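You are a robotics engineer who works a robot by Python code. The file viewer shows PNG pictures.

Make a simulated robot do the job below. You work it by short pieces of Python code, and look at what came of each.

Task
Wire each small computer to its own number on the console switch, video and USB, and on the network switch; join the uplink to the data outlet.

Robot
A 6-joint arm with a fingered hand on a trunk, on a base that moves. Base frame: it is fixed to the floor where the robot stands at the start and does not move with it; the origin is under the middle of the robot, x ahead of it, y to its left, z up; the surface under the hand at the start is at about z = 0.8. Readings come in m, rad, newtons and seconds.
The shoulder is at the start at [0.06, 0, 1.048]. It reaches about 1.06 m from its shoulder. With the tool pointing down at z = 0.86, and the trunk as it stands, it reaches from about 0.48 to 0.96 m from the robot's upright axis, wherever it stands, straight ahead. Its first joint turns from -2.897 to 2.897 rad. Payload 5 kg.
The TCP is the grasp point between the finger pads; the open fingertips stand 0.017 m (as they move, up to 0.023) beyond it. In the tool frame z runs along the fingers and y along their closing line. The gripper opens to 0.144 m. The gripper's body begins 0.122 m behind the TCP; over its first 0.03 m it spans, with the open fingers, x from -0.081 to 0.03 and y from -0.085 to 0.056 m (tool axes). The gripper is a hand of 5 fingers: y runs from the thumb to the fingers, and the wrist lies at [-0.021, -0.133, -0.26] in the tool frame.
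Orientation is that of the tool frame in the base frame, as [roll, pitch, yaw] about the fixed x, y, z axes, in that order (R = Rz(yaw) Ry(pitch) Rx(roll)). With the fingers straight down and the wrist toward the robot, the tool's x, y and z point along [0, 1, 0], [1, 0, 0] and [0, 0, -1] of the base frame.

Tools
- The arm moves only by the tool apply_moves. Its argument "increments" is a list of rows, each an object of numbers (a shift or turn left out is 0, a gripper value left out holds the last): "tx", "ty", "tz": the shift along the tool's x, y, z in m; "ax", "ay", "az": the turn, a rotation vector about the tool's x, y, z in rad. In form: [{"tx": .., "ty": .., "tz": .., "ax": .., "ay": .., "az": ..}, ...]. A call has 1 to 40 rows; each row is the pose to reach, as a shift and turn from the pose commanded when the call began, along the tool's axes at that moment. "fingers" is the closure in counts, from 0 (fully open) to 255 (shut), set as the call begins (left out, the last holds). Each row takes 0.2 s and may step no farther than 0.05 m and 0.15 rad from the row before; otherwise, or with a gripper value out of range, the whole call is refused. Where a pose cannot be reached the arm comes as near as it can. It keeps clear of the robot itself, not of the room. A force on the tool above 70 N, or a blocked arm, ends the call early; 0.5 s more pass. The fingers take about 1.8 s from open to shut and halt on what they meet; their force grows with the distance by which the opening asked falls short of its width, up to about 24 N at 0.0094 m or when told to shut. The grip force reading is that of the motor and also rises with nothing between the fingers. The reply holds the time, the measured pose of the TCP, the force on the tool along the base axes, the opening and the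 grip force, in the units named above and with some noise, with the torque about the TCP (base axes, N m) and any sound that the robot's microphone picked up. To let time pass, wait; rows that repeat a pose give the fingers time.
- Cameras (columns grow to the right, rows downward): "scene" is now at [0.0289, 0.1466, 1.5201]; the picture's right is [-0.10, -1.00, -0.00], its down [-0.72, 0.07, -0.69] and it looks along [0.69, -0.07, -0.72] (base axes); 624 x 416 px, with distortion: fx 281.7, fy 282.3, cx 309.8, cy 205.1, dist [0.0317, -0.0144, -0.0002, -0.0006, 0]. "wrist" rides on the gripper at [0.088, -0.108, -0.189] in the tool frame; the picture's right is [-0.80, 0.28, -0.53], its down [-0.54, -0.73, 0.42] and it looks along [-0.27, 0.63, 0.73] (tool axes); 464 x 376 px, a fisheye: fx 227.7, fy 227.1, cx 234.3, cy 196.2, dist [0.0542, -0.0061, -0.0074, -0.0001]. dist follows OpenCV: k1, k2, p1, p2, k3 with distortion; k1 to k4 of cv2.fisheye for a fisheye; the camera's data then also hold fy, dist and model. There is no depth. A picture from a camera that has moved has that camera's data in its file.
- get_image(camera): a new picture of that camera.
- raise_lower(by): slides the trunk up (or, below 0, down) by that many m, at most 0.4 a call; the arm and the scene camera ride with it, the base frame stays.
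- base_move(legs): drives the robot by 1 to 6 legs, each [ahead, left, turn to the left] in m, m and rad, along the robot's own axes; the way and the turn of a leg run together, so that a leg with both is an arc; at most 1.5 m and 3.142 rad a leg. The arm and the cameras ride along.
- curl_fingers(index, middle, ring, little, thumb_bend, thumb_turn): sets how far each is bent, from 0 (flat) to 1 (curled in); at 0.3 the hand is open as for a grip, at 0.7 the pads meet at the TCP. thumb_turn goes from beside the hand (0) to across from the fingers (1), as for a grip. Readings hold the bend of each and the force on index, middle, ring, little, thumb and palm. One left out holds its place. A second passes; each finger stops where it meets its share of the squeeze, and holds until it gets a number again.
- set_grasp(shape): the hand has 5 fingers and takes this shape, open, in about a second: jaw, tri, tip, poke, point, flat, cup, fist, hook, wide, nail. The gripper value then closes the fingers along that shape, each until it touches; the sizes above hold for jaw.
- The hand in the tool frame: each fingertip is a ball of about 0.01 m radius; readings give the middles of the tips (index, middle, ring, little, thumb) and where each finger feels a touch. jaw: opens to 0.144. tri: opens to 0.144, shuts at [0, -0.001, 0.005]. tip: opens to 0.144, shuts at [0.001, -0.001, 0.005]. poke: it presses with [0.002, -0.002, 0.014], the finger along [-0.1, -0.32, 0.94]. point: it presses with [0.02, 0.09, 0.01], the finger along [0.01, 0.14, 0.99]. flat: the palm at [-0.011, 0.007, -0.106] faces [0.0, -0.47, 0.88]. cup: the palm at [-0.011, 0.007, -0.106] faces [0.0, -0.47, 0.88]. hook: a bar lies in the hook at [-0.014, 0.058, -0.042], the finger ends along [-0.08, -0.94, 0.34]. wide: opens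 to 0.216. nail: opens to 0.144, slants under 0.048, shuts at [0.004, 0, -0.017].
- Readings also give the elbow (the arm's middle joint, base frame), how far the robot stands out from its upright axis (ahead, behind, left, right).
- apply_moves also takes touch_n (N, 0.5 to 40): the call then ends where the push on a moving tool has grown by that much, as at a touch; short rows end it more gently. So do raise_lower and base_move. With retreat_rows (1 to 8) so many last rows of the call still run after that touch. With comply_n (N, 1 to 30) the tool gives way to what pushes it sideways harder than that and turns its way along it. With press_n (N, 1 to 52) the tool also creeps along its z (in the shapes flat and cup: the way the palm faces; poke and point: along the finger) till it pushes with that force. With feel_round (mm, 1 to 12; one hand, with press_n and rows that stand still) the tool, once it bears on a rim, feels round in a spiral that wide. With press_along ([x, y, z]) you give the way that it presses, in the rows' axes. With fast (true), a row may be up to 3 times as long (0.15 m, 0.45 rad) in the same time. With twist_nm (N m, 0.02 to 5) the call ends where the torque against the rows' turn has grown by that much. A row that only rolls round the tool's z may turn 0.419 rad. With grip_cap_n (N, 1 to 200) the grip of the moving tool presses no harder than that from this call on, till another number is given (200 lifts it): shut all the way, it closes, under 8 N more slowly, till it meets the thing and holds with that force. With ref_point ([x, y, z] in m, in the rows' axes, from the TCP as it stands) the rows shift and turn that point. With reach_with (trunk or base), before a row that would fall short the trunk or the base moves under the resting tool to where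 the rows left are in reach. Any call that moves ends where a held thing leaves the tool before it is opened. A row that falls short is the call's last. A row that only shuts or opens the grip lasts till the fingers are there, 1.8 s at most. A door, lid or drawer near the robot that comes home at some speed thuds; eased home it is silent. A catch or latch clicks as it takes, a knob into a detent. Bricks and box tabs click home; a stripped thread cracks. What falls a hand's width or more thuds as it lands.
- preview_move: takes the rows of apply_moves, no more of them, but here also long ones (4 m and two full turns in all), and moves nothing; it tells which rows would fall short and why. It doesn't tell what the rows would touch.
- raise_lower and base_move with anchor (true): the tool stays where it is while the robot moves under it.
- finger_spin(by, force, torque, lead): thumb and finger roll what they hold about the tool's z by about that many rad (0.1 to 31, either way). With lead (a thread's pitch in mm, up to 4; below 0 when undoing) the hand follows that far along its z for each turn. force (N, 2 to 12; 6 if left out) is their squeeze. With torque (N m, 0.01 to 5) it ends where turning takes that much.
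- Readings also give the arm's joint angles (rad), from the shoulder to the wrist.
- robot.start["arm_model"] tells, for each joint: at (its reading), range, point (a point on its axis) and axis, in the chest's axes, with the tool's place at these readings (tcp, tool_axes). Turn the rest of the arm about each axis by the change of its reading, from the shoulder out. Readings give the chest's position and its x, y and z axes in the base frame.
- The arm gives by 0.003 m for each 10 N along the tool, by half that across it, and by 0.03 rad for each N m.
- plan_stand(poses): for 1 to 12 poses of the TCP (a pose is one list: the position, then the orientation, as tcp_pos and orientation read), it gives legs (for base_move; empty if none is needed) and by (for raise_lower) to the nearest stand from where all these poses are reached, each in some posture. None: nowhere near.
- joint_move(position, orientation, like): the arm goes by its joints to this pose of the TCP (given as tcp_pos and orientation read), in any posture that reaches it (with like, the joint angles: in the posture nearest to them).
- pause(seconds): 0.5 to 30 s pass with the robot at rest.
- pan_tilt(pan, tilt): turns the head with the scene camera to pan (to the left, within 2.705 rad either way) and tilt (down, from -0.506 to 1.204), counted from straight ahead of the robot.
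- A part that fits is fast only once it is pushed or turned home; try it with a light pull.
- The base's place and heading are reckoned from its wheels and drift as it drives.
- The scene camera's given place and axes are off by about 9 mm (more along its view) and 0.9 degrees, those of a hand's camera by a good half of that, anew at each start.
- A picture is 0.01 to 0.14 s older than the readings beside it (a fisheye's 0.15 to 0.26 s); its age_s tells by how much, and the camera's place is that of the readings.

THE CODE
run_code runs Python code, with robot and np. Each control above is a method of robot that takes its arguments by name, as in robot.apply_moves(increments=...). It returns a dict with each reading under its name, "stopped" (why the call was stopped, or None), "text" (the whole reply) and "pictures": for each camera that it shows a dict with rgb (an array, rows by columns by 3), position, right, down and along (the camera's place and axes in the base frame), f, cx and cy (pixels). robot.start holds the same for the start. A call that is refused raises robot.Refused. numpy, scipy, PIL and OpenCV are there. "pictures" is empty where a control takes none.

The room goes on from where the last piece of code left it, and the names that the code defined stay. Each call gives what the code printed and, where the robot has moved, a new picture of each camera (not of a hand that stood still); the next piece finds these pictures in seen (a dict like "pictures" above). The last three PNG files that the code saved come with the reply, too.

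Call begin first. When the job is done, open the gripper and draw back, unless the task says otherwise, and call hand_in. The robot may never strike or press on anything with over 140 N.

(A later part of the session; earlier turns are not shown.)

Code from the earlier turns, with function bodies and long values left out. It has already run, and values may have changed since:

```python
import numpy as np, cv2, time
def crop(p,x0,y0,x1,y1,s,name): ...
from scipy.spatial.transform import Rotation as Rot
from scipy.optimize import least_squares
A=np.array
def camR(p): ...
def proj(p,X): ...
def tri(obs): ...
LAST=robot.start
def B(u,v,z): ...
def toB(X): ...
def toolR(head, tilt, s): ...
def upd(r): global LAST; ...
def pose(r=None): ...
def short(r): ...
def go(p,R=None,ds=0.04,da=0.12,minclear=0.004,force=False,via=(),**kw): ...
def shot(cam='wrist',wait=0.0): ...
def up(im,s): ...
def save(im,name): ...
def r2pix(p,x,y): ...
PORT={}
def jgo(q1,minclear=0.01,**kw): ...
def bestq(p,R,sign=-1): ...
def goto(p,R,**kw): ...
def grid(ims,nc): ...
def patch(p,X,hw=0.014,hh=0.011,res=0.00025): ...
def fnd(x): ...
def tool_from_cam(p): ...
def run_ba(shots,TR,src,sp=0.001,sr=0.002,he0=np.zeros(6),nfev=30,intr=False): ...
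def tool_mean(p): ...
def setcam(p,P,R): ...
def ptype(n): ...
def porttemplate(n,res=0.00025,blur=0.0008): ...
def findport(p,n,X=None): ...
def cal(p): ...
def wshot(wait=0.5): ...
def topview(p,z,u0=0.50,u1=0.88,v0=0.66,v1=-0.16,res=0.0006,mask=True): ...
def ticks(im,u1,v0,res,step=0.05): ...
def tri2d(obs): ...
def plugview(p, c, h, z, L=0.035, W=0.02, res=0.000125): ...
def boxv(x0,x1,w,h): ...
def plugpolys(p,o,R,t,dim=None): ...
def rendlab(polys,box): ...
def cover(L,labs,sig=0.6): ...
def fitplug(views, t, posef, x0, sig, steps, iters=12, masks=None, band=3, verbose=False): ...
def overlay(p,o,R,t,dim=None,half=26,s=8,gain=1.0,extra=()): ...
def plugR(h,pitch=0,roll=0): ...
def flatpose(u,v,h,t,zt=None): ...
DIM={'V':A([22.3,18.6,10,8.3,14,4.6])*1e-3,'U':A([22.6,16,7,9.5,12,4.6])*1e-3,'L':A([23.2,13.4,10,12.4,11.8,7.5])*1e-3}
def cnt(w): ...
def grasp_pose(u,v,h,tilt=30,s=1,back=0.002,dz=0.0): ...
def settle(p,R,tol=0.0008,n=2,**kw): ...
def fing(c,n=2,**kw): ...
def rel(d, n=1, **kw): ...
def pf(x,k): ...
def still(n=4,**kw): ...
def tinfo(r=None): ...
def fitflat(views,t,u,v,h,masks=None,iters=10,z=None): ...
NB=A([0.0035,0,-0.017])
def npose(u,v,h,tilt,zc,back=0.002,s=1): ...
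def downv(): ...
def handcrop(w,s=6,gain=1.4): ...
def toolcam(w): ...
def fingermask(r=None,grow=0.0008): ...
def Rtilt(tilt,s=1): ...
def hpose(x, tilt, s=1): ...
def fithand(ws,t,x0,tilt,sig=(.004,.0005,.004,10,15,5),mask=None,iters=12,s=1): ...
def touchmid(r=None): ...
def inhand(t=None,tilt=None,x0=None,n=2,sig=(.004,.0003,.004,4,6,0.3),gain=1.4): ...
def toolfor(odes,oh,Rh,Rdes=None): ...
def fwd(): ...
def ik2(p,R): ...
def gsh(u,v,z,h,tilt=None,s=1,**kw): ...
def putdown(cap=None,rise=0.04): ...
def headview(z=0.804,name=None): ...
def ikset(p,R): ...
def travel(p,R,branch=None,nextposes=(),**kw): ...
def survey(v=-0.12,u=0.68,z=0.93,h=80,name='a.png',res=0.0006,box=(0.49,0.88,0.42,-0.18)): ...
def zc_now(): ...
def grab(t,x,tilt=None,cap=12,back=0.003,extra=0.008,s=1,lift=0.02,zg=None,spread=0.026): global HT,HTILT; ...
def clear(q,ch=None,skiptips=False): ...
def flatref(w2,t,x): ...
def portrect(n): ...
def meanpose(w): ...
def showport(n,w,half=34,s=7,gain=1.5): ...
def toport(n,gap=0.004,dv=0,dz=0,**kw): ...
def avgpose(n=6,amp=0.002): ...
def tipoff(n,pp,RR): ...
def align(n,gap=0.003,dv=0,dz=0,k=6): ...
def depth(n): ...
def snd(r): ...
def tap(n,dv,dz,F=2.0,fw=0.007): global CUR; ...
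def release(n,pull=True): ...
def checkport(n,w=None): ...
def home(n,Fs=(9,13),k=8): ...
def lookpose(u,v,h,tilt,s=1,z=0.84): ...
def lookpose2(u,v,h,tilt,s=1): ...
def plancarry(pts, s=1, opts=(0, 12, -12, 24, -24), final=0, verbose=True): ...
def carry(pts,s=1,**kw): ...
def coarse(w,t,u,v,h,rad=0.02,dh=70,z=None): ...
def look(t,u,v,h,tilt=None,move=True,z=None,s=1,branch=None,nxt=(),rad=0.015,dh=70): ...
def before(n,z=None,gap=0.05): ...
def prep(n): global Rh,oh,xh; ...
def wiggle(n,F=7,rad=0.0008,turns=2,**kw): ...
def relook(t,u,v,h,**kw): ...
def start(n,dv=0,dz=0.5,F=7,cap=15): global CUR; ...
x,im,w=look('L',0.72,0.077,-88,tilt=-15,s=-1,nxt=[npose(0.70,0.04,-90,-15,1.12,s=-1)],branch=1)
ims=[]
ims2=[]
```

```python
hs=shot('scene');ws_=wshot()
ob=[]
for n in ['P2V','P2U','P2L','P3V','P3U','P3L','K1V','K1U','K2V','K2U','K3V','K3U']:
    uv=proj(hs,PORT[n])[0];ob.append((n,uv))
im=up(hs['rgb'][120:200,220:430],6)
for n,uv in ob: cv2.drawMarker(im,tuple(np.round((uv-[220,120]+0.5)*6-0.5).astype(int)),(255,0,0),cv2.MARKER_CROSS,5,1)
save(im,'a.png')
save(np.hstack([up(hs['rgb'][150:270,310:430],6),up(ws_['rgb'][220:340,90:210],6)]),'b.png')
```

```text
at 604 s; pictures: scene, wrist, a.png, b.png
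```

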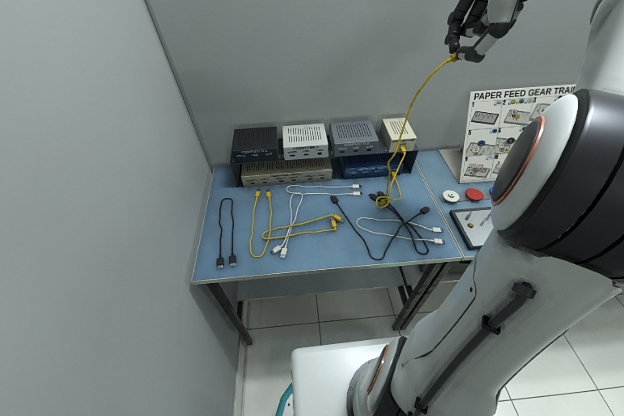

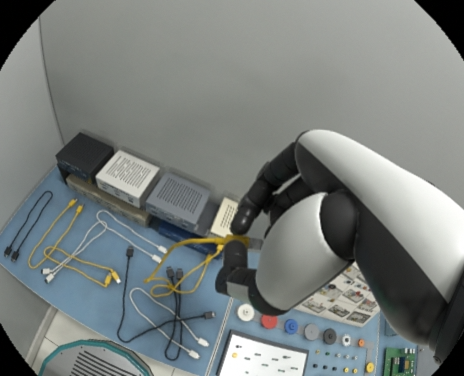

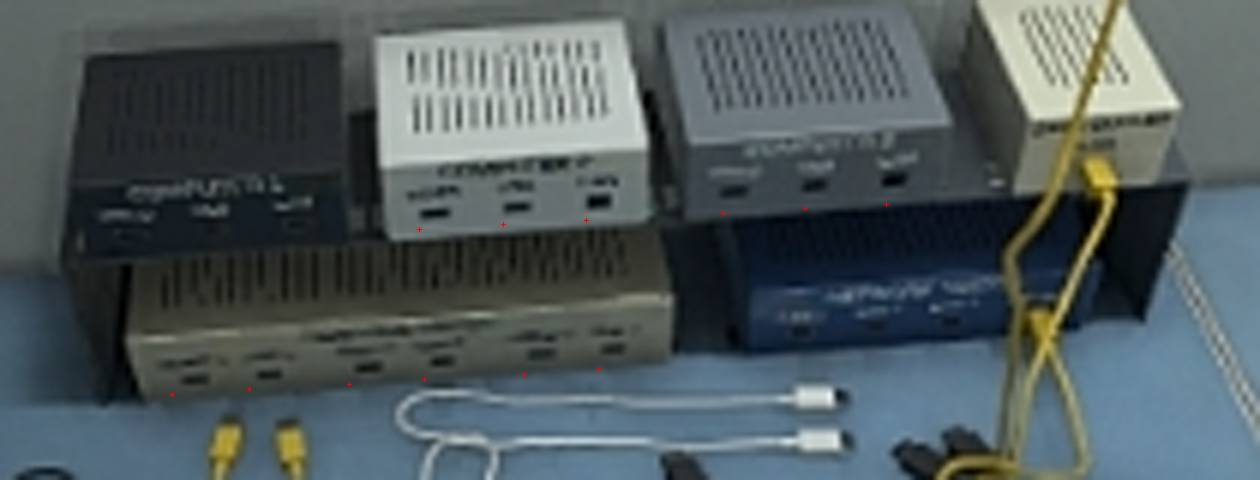

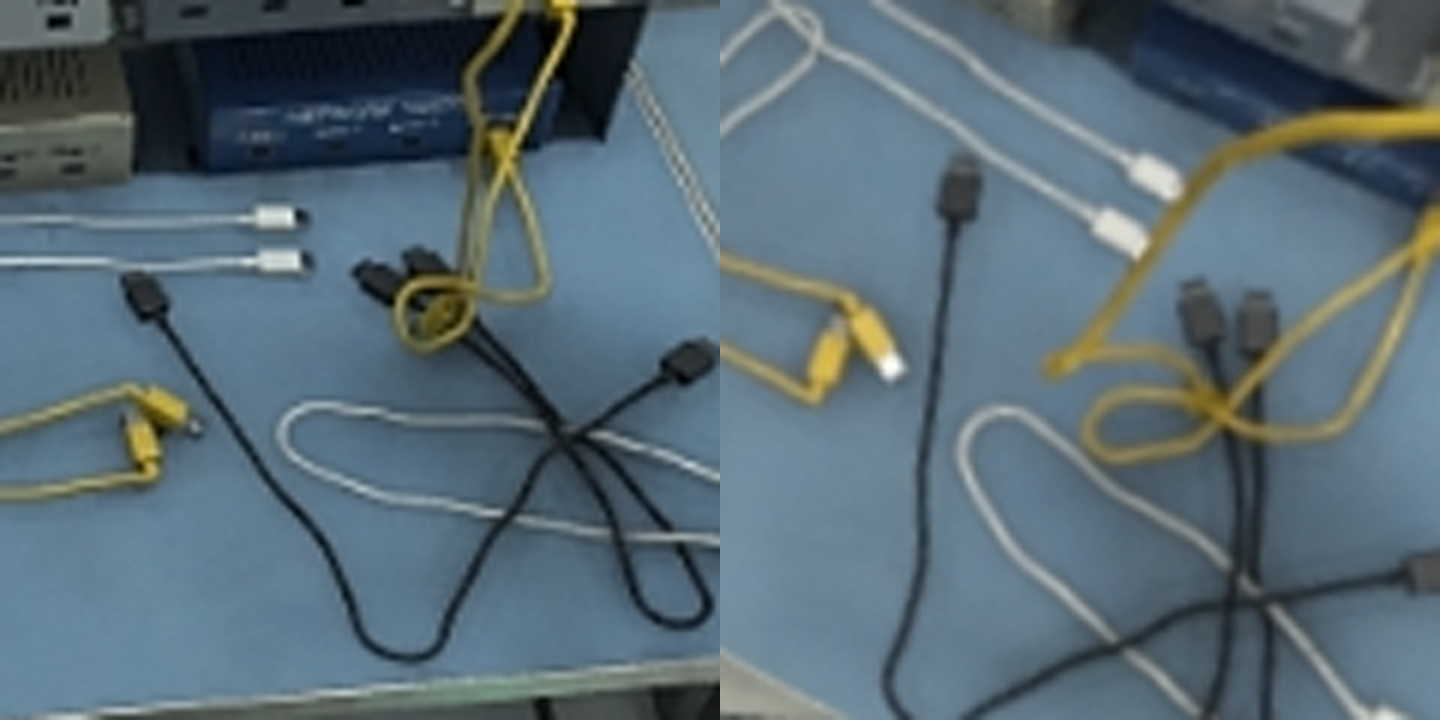

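```python
cl={'P2V':(436,213),'P2U':(517,207),'P2L':(598,202),'P3V':(734,191),'P3U':(815,185),'P3L':(893,179),'K1V':(195,379),'K1U':(269,374),'K2V':(368,367),'K2U':(442,361),'K3V':(540,354),'K3U':(613,349)}
UV=A([(A(c)+0.5)/6-0.5+[220,120] for c in cl.values()]);XX=A([PORT[n] for n in cl])
# table points seen at the start of the work and not moved since
ex=[(B(0.611,-0.112,0.808),(437.5,229.5)),(B(0.568,-0.100,0.808),(437.7,241.3))]
def hf(x):
    q=setcam(hs,hs['position']+x[:3],Rot.from_rotvec(x[3:]).as_matrix()@camR(hs))
    return np.r_[((proj(q,XX)-UV)/0.2).ravel(),((proj(q,A([e[0] for e in ex]))-A([e[1] for e in ex]))/1.0).ravel(),x[:3]/0.008,x[3:]/0.015]
HX=least_squares(hf,np.zeros(6)).x;print(HX,np.abs(hf(HX)).max())
def hshot():
    p=shot('scene');return setcam(p,p['position']+HX[:3],Rot.from_rotvec(HX[3:]).as_matrix()@camR(p))
hc=setcam(hs,hs['position']+HX[:3],Rot.from_rotvec(HX[3:]).as_matrix()@camR(hs))
for a,b in [((383,202),(170.5,286.5)),((376,202),(151,293))]:
    X,e=tri([(hc,a),(ws_,b)]);print(toB(X),e)
ok=carry([(0.68,-0.02,1.35,-90),(0.60,0.17,1.35,-75)],s=-1);still(8)
hc=hshot();ws_=wshot()
save(np.hstack([up(hc['rgb'][100:300,260:460],4),up(ws_['rgb'][176:376,60:260],4)]),'b.png')
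```

```text
[-0.0125  0.006   0.0095  0.0191  0.0024 -0.0054] 1.5593663397745672
[0.7213 0.0315 0.8247] [0.07074361150323022, 0.06936517828890895]
[0.6754 0.0715 0.8789] [1.1299574184426524, 1.3278846721903335]
plan 0.12 [ 0.37 -0.22  0.    1.44 -0.01  1.79 -1.01]
B[ 0.6806 -0.0194  1.3344] F[0.  0.2 0.4] w0.0071 ff12.4 st=None  9.3 []
B[0.6    0.1729 1.3325] F[-0.4 -0.2  0.2] w0.0070 ff11.7 st=None  10.1 []
at 611 s; pictures: scene, wrist, b.png
```

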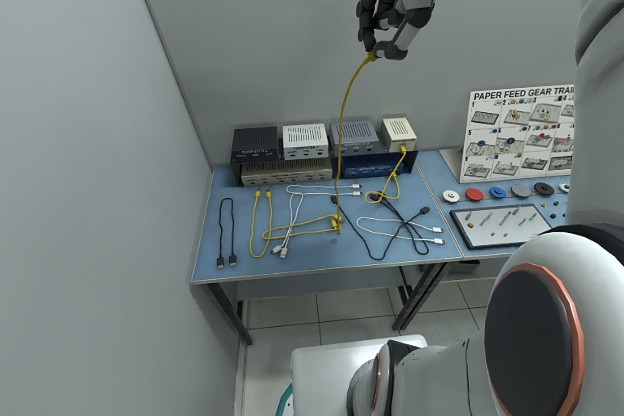

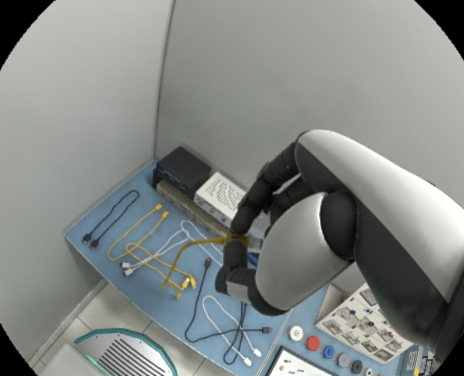

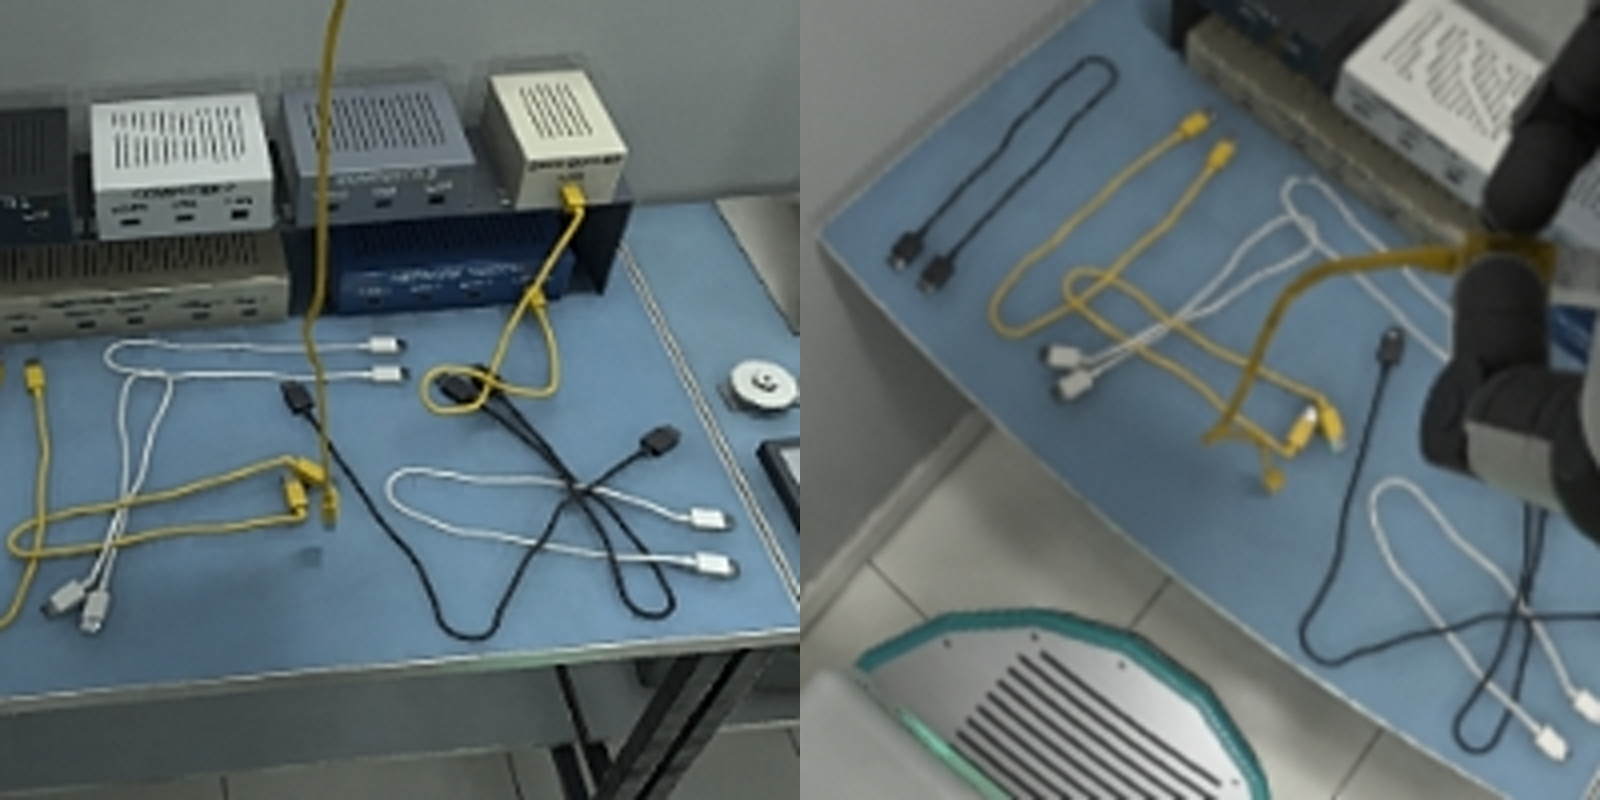

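```python
ims=[]
for pt in [(0.565,0.225,1.31,-80),(0.57,0.15,1.27,-80),(0.58,0.08,1.21,-78),(0.61,0.02,1.10,-65),(0.67,0.04,1.0,-42),(0.72,0.10,0.93,-20),(0.735,0.125,0.845,-8)]:
    if not carry([pt],s=-1):break
    ims.append(up(shot('scene')['rgb'][120:290,260:450],2))
save(grid(ims,4),'a.png')
```

```text
plan 0.08 [ 0.2  -0.42  0.    1.71 -0.03  1.56 -0.73]
B[0.5638 0.2241 1.2921] F[ 0.2 -0.6 -0.5] w0.0057 ff12.2 st=None  9.8 []
plan 0.06 [ 0.45 -0.39  0.    1.79  0.09  1.58 -1.  ]
B[0.5688 0.1519 1.2523] F[ 0.   0.  -1.3] w0.0064 ff12.1 st=None  10.8 []
plan 0.06 [ 0.62 -0.28  0.    1.85  0.19  1.55 -1.27]
B[0.5819 0.0801 1.195 ] F[ 0.2 -0.6 -0.5] w0.0064 ff12.4 st=None  10.8 []
plan 0.06 [ 0.7   0.    0.    1.84  0.27  1.53 -1.68]
B[0.6098 0.0217 1.0825] F[0.  1.  0.4] w0.0064 ff12.0 st=None  10.8 []
plan 0.06 [ 0.56  0.35  0.    1.67  0.24  1.58 -2.01]
B[0.6699 0.0427 0.9826] F[-1.   1.3  0. ] w0.0065 ff11.9 st=None  10.8 []
plan 0.05 [ 0.38  0.61  0.    1.44  0.14  1.68 -2.23]
B[0.7168 0.0991 0.9116] F[-0.1 -0.   0.3] w0.0065 ff12.1 st=None  10.9 []
plan 0.04 [ 0.3   0.81  0.    1.34  0.11  1.67 -2.37]
B[0.735  0.1252 0.8276] F[-0.9 -0.2  0. ] w0.0065 ff12.4 st=None  10.9 []
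at 626 s; pictures: scene, wrist, a.png
```

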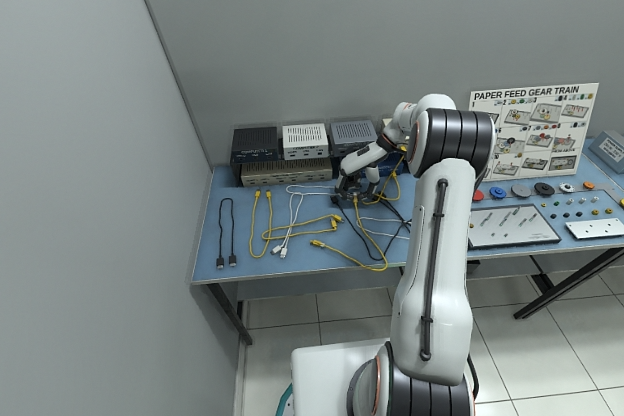

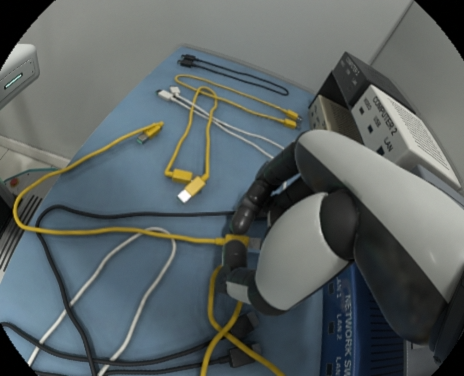

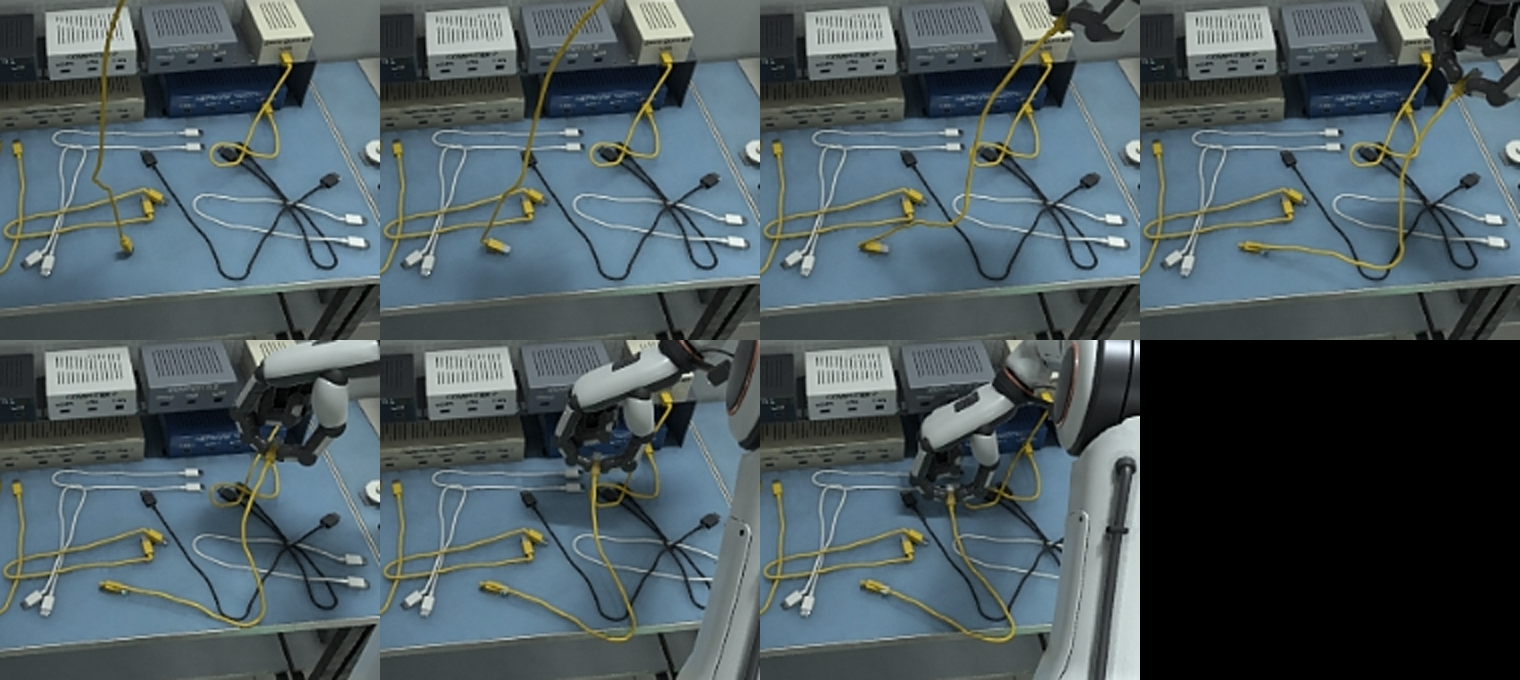

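```python
putdown()
x,im,w=look('L',0.737,0.125,-8,nxt=[npose(0.8,0.012,0,25,0.83)]);save(im,'a.png')
```

```text
put B[0.7348 0.1254 0.799 ] F[0.8 0.7 0.5] w0.0072 ff1
jmove B[0.7203 0.1388 0.9416] F[-0.1 -0.  -0.3] w0.0330 ff0.0 st=None  [-0.264, 0.175, 0.0, 2.054, -1.257, 1.244, 2.328]
off by 0.0041 0.006 time: 642.7
tcp_pos: [0.7285, -0.0567, 0.825]
orientation: [-3.141, -0.438, -0.404]
force: [-0.4, -0.2, -0.1]
torque: [0.02, -0.04, 0.0]
width: 0.033
finger_force: 0.0
shape: nail
bend: [0.71, 0.93, 0.95, 0.96, 0.48, 1.0]
finger forces: [0.1, 0.1, 0.1, 0.1, 0.1, 0.0]
fingertips: [[0.0027, 0.0284, -0
plug [ 0.7387  0.1222 12.2111] coarse [0.739 0.123 6.   ] 0.65 [-0.264, 0.387, 0.0, 2.121, -1.351, 1.045, 2.67]
at 643 s; pictures: scene, wrist, a.png
```

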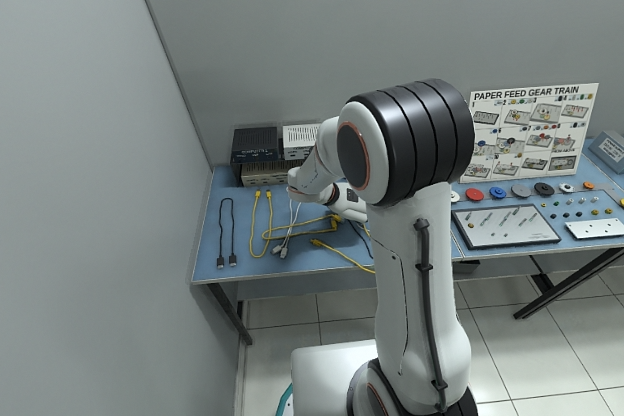

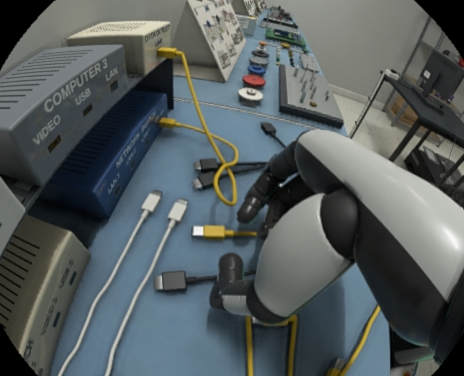

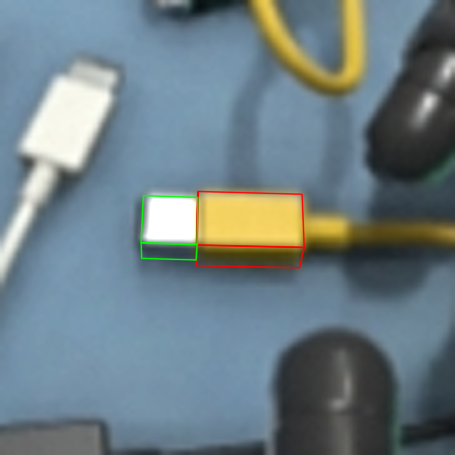

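```python
PK=A([0.002,-0.002,0.014])
def pk(u,v,z,h=0,tilt=10):
    R=toolR(h,tilt,1);return B(u,v,z)-R@PK,R
rel([0,0,0.05],n=2);upd(robot.set_grasp(shape='poke'));print(LAST['fingertips'])
go(*pk(0.735,0.11,0.87,20,15));go(*pk(0.735,0.11,0.816,20,15),ds=0.02)
r=go(*pk(0.725,0.0,0.816,20,15),ds=0.015,touch_n=5);print(short(r))
r=go(*pk(0.735,-0.085,0.816,20,15),ds=0.015,touch_n=5);print(short(r))
go(*pk(0.72,-0.03,0.83,20,15),ds=0.02);go(*pk(0.70,0.08,0.89,10,20))
upd(robot.set_grasp(shape='nail'));fing(cnt(0.036),n=6)
x,im,w=look('L',0.7387,0.1222,12,nxt=[npose(0.8,0.012,0,25,0.83)]);save(im,'a.png')
```

```text
[[0.0034, 0.0034, 0.0061], [-0.0127, -0.0048, -0.0614], [-0.0357, -0.0098, -0.0759], [-0.0551, -0.0118, -0.0807], [0.0135, 0.0002, -0.0559]]
B[ 0.7205 -0.0048  0.8286] F[ 0.8 -0.6  1. ] w0.0002 ff0.1 st=None 
B[ 0.7309 -0.09    0.8301] F[-0.6 -0.3 -0.2] w0.0002 ff0.1 st=None 
plug [ 0.7383  0.1216 13.9016] coarse [ 0.739  0.123 14.   ] 0.65 [-0.154, 0.281, 0.0, 2.297, -1.63, 0.738, 2.738]
at 666 s; pictures: scene, wrist, a.png
```

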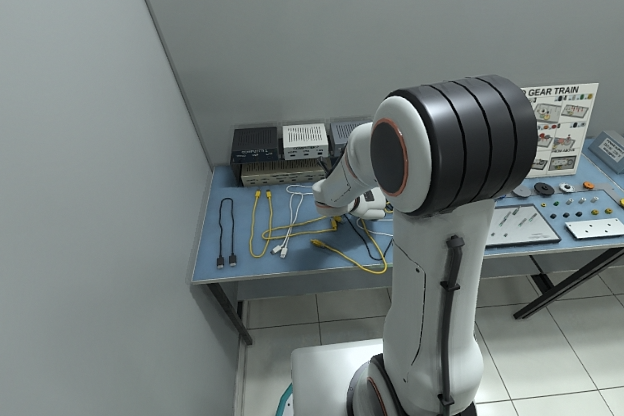

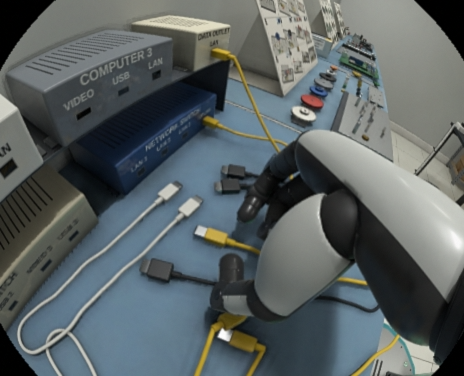

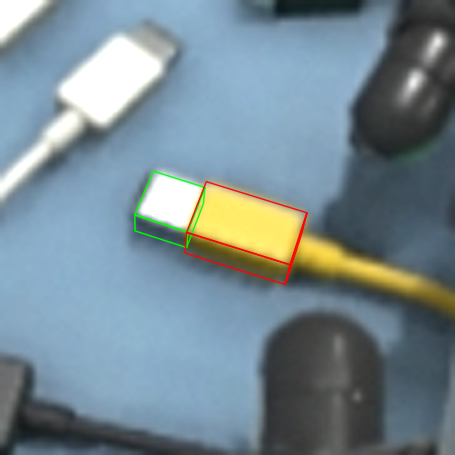

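```python
xg=[x[0],x[1],x[2]-2]
ws=grab('L',xg,spread=0,lift=0.025,zg=0.8148,back=0.0035)
xr,im0=flatref(ws[1],'L',xg)
ok=carry([(0.76,0.06,0.845,5),before('N3',0.835,0.035)])
im=prep('N3');toport('N3',0.02,ds=0.02);im1=prep('N3');save(np.hstack([im0,im,im1]),'a.png')
```

```text
down zc 0.8122 ff[0.1, 0.0, 0.0, 0.0, 1.7, 0.0] tipI[0.0043, 0.0211, -0.0168] tipT[0.0027, -0.022, -0.018] touchINone touchT[-0.0029, -0.0178, -0.007]
shut zc 0.8129 B[0.7382 0.1208 0.796 ] F[0.1 0.  0.2] w0.0086 ff11.8 st=None  ff[9.0, 0.1, 0.0, 0.1, 8.9, 0.0] tipI[0.0035, 0.014, -0.0161] tipT[0.0029, -0.0159, -0.0182] touchI[0.0013, 0.0062, -0.0117] touchT[0.001, -0.0084, -0.0116]
up B[0.7392 0.1203 0.8219] F[ 0.3  0.6 -1.4] w0.0085 ff11.9 st=None  ff[8.9, 0.0, 0.0, 0.0, 8.8, 0.0] tipI[0.0035, 0.014, -0.0161] tipT[0.0029, -0.0159, -0.0182] touchI[0.0006, 0.0059, -0.0127] touchT[0.0017, -0.0078, -0.012]
flatref [ 0.0035 -0.0002 -0.0084  6.6695  0.1525  0.2703]
plan 0.08 [ 0.06  0.51  0.    1.95 -1.48  0.77  2.54]
B[0.7635 0.06   0.8271] F[-0.5  0.8 -0.3] w0.0085 ff11.8 st=None  8.8 []
B[0.8053 0.0107 0.8198] F[ 0.2 -0.   0.1] w0.0084 ff12.5 st=None  10.2 []
hand [ 0.0037 -0.0005 -0.0083  8.2913 -0.6769  0.1453] touch [ 0.0016 -0.001  -0.012 ]
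hand [ 0.0037 -0.0006 -0.0085  8.4163 -0.6394  0.1166] touch [ 0.0016 -0.0011 -0.0121]
at 684 s; pictures: scene, wrist, a.png
```

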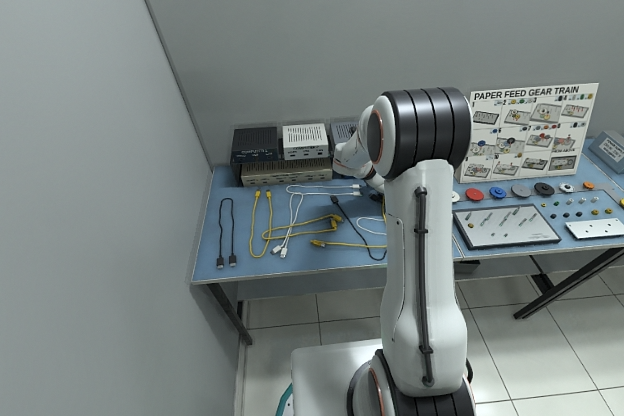

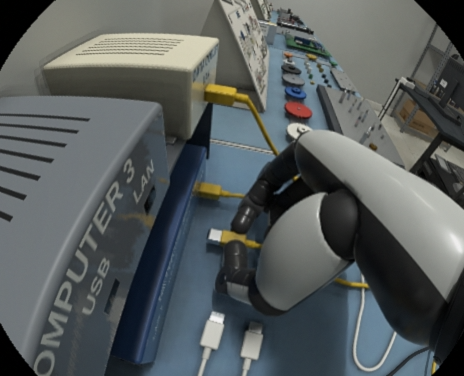

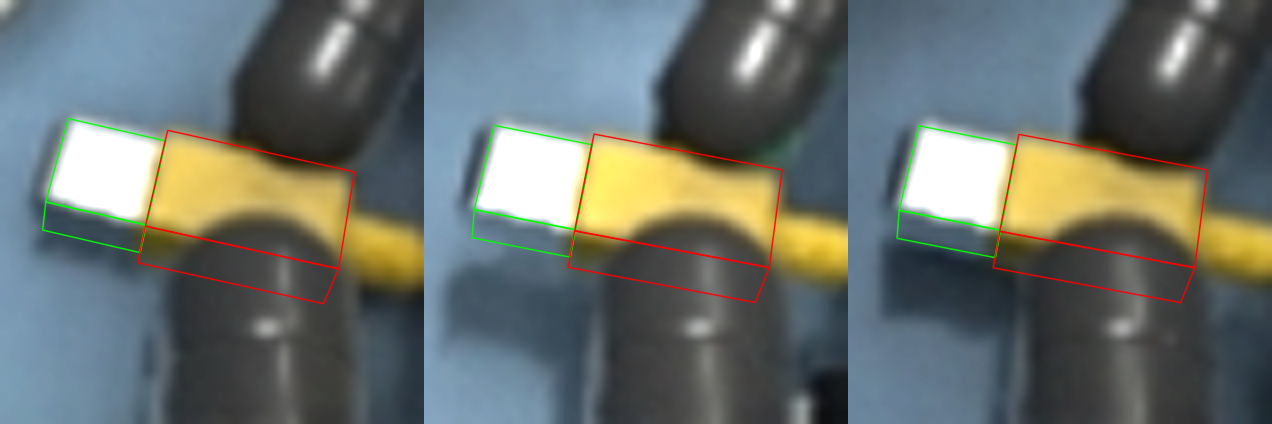

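```python
im2=start('N3');save(im2,'a.png')
```

```text
align corr mm [1.9 1.5 1.4]
touch [4.3 0.2 0.1] B[0.8417 0.0117 0.8099] F[ 0.2 -0.   0.9] w0.0076 ff12.1 st=
press [8.4 0.2 0.9] B[0.8458 0.0118 0.8108] F[-6.6 -0.2  0.9] w0.0063 ff14.8 st=None  ff[13.7, 0.0, 0.1, 0.0, 13.7, 0.0] tipI[0.0038, 0.0131, -0.015] tipT[0.0017, -0.0164, -0.0178] touchI[0.0002, 0.0057, -0.0088] touchT[-0.0009, -0.008, -0.0095] []
tip-port mm [8.7 0.1 1. ] ypr [-0.1  0.   0. ]
at 693 s; pictures: scene, wrist, a.png
```

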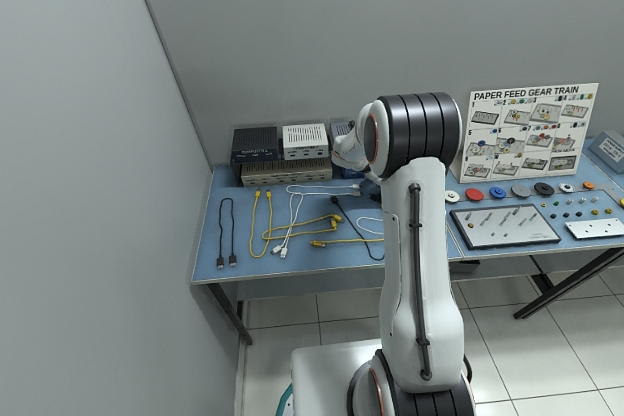

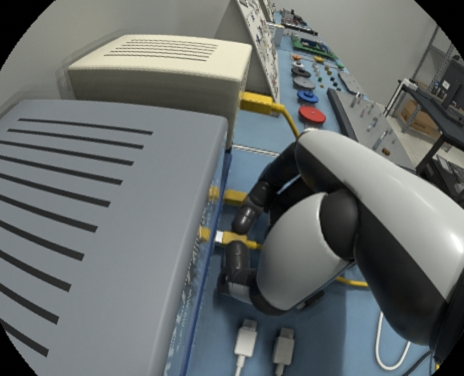

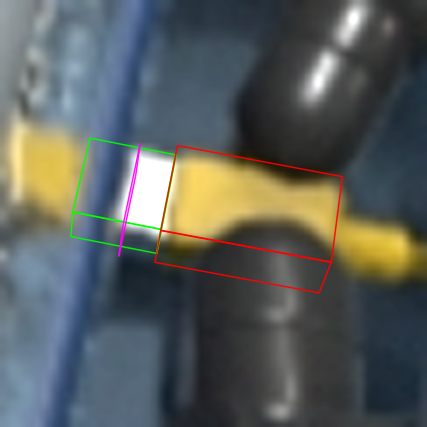

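```python
def finish(n,Fs=(12,14,15)):
    got=False
    for F in Fs:
        r=still(7,press_n=F,press_along=fwd(),grip_cap_n=200,fingers=255);print(F,np.round(depth(n),1),short(r),tinfo(),snd(r))
        if snd(r): got=True;break
    im=showport(n,wshot(),half=30)[0]
    if got: release(n,pull=False);im=np.hstack([im,checkport(n)])
    return got,im
got,im=finish('N3');save(im,'b.png')
if got: w=survey(v=0.0,u=0.62,z=0.93,h=80,box=(0.49,0.88,0.55,-0.05),res=0.0005)
```

```text
12 [12.  -1.   1.9] B[0.8494 0.0108 0.8117] F[-11.5  -1.9   3.6] w0.0047 ff23.5 st=None  ff[23.9, 0.0, 0.0, 0.0, 22.9, 0.0] tipI[0.0139, 0.0123, -0.0152] tipT[-0.0004, -0.014, -0.0184] touchI[0.0144, 0.005, -0.0067] touchT[0.0061, -0.0076, -0.0084] []
14 [12.6 -0.5  1.2] B[0.85   0.0112 0.811 ] F[-14.8   0.3   4.5] w0.0047 ff23.9 st=None  ff[25.1, 0.0, 0.0, 0.0, 23.9, 0.0] tipI[0.0139, 0.0123, -0.0152] tipT[-0.0004, -0.014, -0.0184] touchI[0.0133, 0.0048, -0.0072] touchT[0.0058, -0.0084, -0.0078] []
15 [12.6 -0.5  1.2] B[0.85   0.0112 0.811 ] F[-14.6  -0.2   4.3] w0.0047 ff24.1 st=None  ff[25.6, 0.1, 0.0, 0.0, 23.8, 0.0] tipI[0.0139, 0.0123, -0.0152] tipT[-0.0004, -0.014, -0.0184] touchI[0.0138, 0.0048, -0.0071] touchT[0.006, -0.0078, -0.0079] []
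tip-port mm [11.8 -0.1  0.9] ypr [-0.5  0.2  0.1]
at 699 s; pictures: scene, wrist, b.png
```

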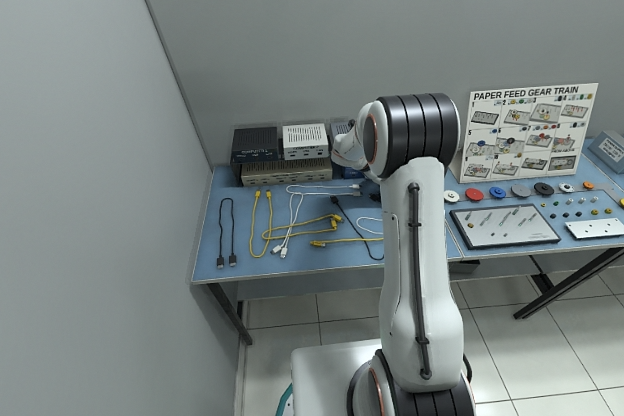

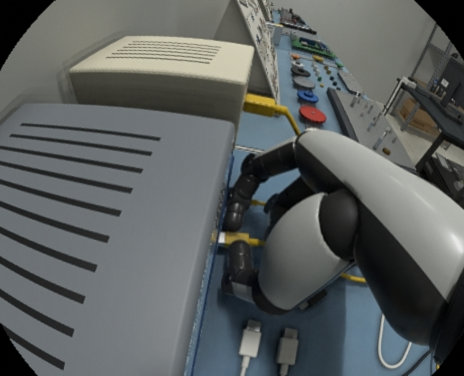

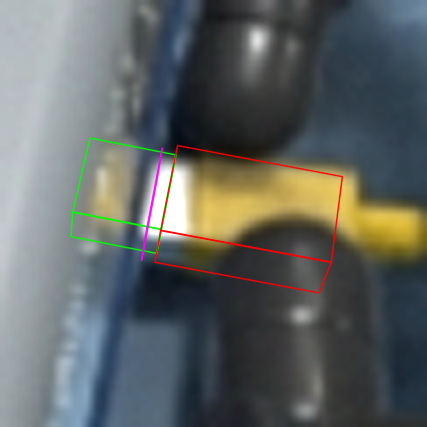

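```python
def pushhome(n,out=0.005,Fs=(12,15,18),h=0.004):
    t=ptype(n);b=toB(PORT[n])
    r=still(3,press_n=1,press_along=fwd()) if abs(toB(A(LAST['force']))[0])>2.5 else LAST
    fing(cnt(DIM[t][1]+0.006),n=4,grip_cap_n=200)
    ub=0.8625-out-DIM[t][0]-0.0125
    rel([ub-toB(pose()[0]+pose()[1]@NB)[0],0,0.001],n=4,touch_n=5)
    p,R=npose(ub,b[1]-0.001,0,HTILT,b[2]+h,back=0);go(p,R,ds=0.004,minclear=-0.004);settle(p,R)
    r=still(6,fingers=255,grip_cap_n=12);print('boot',short(r),tinfo());ims=[checkport(n)];got=False
    for F in Fs:
        r=still(8,press_n=F,press_along=fwd());print(F,'ball u %.4f'%toB(pose()[0]+pose()[1]@NB)[0],short(r),tinfo(),snd(r))
        if snd(r): got=True;break
    ims.append(checkport(n));return got,np.hstack(ims)
got,im=pushhome('N3');save(im,'a.png')
```

```text
boot B[0.8264 0.011  0.8082] F[-3.  -0.8  1.6] w0.0000 ff5.0 st=None  ff[4.7, 0.0, 0.1, 0.0, 4.1, 0.0] tipI[0.0053, 0.0075, -0.0147] tipT[0.0032, -0.0114, -0.0184] touchI[0.0042, 0.0014, -0.0105] touchT[0.0022, -0.0051, -0.0097]
12 ball u 0.8240 B[0.8279 0.0115 0.806 ] F[-12.   -1.    1.5] w0.0000 ff11.5 st=None  ff[19.2, 0.0, 0.1, 0.1, 11.9, 0.1] tipI[0.0047, 0.0073, -0.0162] tipT[0.0032, -0.0114, -0.0184] touchI[0.007, 0.0019, -0.0079] touchT[0.0027, -0.0042, -0.0093] []
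15 ball u 0.8243 B[0.8282 0.0111 0.8059] F[-16.9  -0.8   0.5] w0.0000 ff12.4 st=None  ff[24.5, 0.0, 0.0, 0.0, 12.6, 0.0] tipI[0.0047, 0.0073, -0.0162] tipT[0.0032, -0.0114, -0.0184] touchI[0.0072, 0.0022, -0.0068] touchT[0.002, -0.0037, -0.0092] []
18 ball u 0.8246 B[0.8286 0.0111 0.806 ] F[-18.3  -2.4   1.4] w0.0000 ff12.1 st=None  ff[27.1, 0.0, 0.0, 0.0, 12.3, 0.0] tipI[0.0053, 0.0088, -0.0162] tipT[0.0032, -0.0114, -0.0184] touchI[0.0072, 0.0018, -0.0064] touchT[0.0027, -0.0041, -0.0088] []
at 715 s; pictures: scene, wrist, a.png
```

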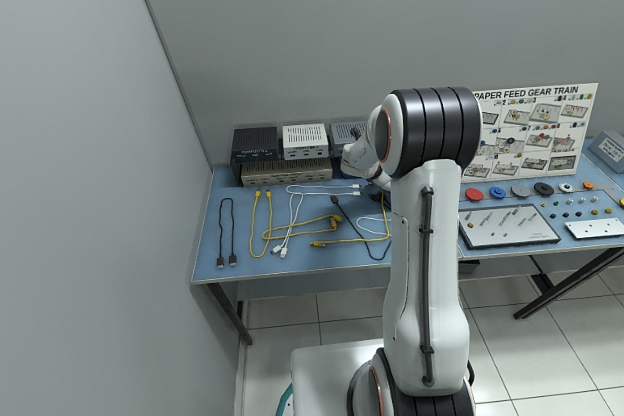

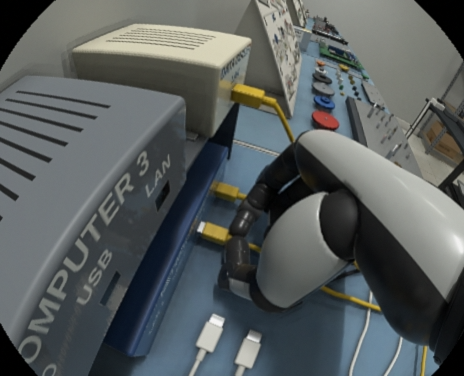

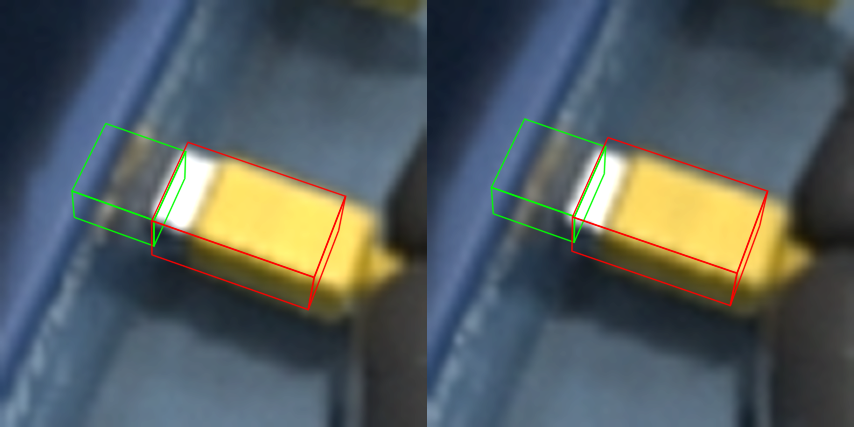

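```python
r=still(3,press_n=1,press_along=fwd());r=fing(cnt(0.012),n=3);rel([-0.002,0,0.0035],n=2)
r=still(6,fingers=255,grip_cap_n=8);print('boot',short(r),tinfo());ims=[]
for F in (14,19):
    r=still(10,press_n=F,press_along=fwd(),comply_n=1);print(F,'ball u %.4f'%toB(pose()[0]+pose()[1]@NB)[0],short(r),tinfo(),snd(r));ims.append(checkport('N3'))
    if snd(r):break
print(r['text'].split('head pan')[1]);save(np.hstack(ims),'a.png')
```

```text
boot B[0.8264 0.013  0.8109] F[ 1.  -0.1  0.2] w0.0001 ff7.7 st=None  ff[9.2, 0.1, 0.0, 0.1, 8.7, 0.1] tipI[0.005, 0.0086, -0.0146] tipT[0.0032, -0.0108, -0.0173] touchI[0.0033, 0.0027, -0.0063] touchT[0.0029, -0.0041, -0.0066]
14 ball u 0.8287 B[0.8328 0.0108 0.8103] F[-12.5  -0.7   0.6] w0.0001 ff7.9 st=None  ff[16.2, 0.1, 0.0, 0.0, 11.8, 0.0] tipI[0.0046, 0.01, -0.0152] tipT[0.0003, -0.0104, -0.0168] touchI[0.0039, 0.0035, -0.0063] touchT[0.001, -0.0034, -0.0068] ['heard: snap']
, tilt: [-0.101, 0.85]
heard: snap
at 723 s; pictures: scene, wrist, a.png
```

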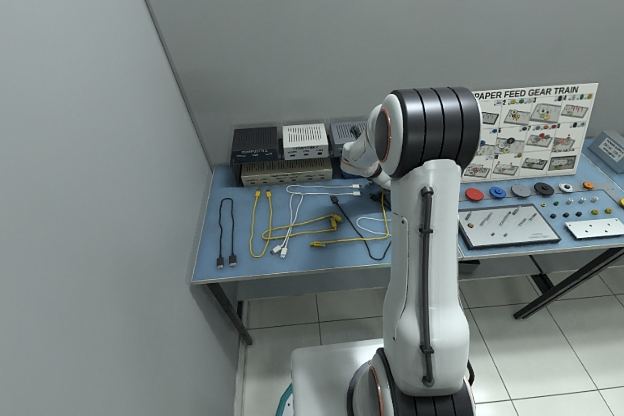

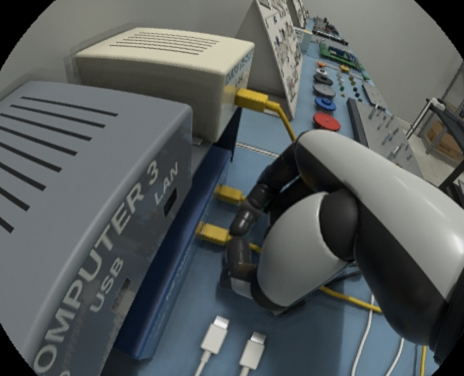

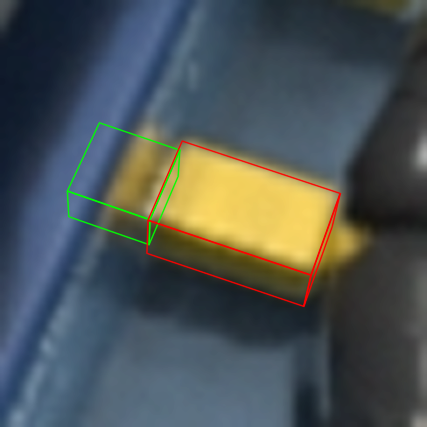

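```python
def pushhome(n,out=0.005,Fs=(14,17,20),h=0.0082,rel_=True):
    t=ptype(n);b=toB(PORT[n])
    r=still(3,press_n=1,press_along=fwd()) if abs(toB(A(LAST['force']))[0])>2.5 else LAST
    fing(cnt(DIM[t][1]+0.006),n=4,grip_cap_n=200)
    ub=0.8625-out-DIM[t][0]-0.0125
    rel([ub-toB(pose()[0]+pose()[1]@NB)[0],0,0.001],n=4,touch_n=5)
    p,R=npose(ub,b[1]-0.0005,0,HTILT,b[2]+h,back=0);go(p,R,ds=0.004,minclear=-0.004);settle(p,R)
    r=still(6,fingers=255,grip_cap_n=8);print('boot',short(r),tinfo());ims=[checkport(n)];got=False
    for F in Fs:
        r=still(10,press_n=F,press_along=fwd(),comply_n=1);print(F,'ball u %.4f'%toB(pose()[0]+pose()[1]@NB)[0],short(r),tinfo(),snd(r))
        if snd(r): got=True;break
    if got and rel_:
        r=still(5,press_n=15,press_along=fwd(),comply_n=1);print('ball u %.4f'%toB(pose()[0]+pose()[1]@NB)[0],snd(r));release(n,pull=False)
    ims.append(checkport(n));return got,np.hstack(ims)
r=still(5,press_n=15,press_along=fwd(),comply_n=1);print('ball u %.4f'%toB(pose()[0]+pose()[1]@NB)[0],snd(r))
release('N3',pull=False);save(checkport('N3'),'b.png')
w=survey(v=0.0,u=0.62,z=0.93,h=80,box=(0.49,0.88,0.55,-0.05),res=0.0005)
```

```text
ball u 0.8276 []
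open B[0.8321 0.0098 0.8115] F[0.1 0.2 0.8] w0.0201 ff0.0 st=None  [0.1, 0.0, 0.0, 0.1, 0.0, 0.1] []
B[0.7989 0.0116 0.8501] F[ 0.   0.  -0.4] w0.0201 ff0.0 st=None  []
at 735 s; pictures: scene, wrist, b.png, a.png
```

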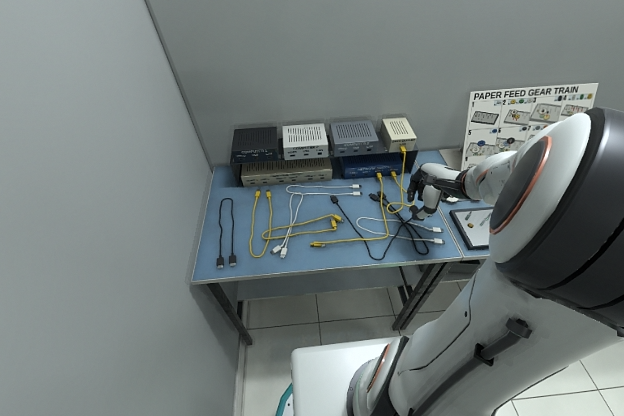

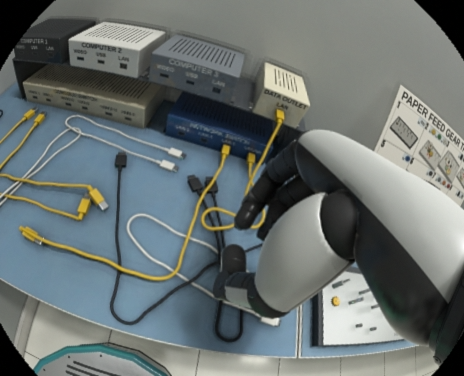

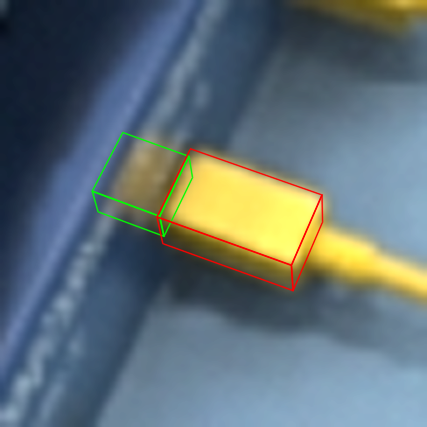

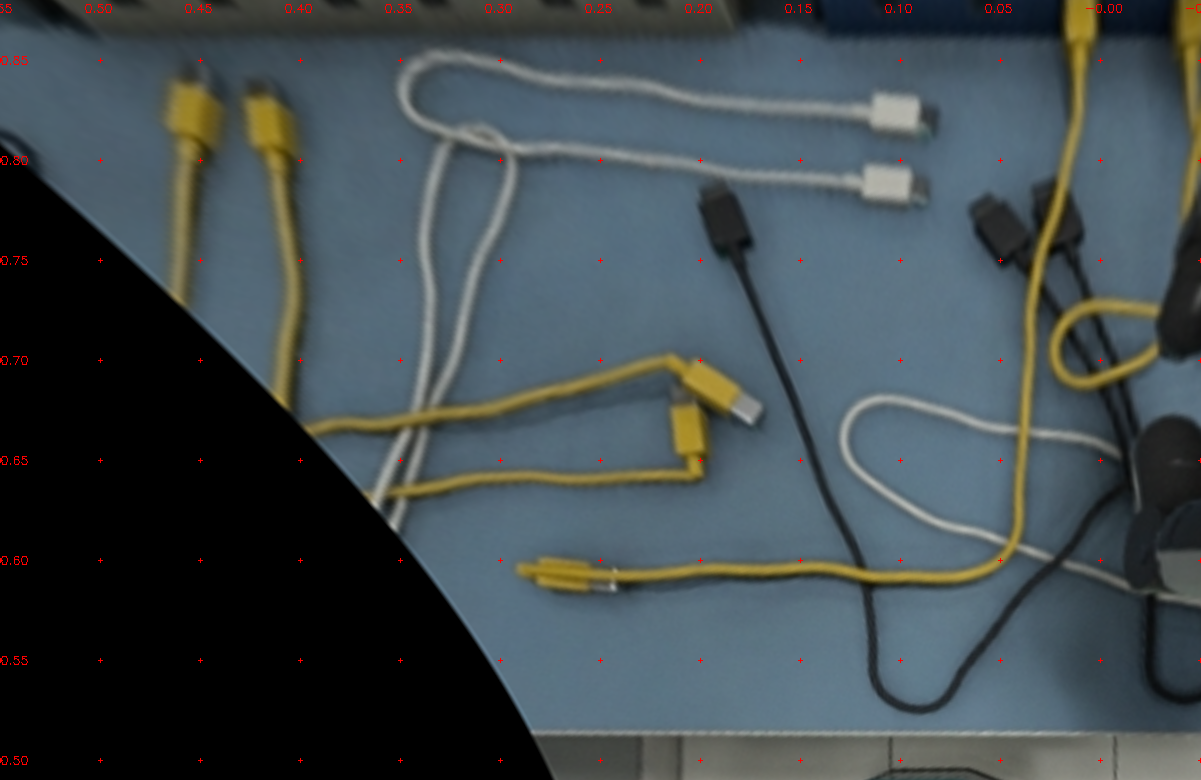

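```python
w=survey(v=0.24,u=0.62,z=0.88,h=80,box=(0.49,0.88,0.64,0.12),res=0.0004)
```

```text
at 738 s; pictures: scene, wrist, a.png
```

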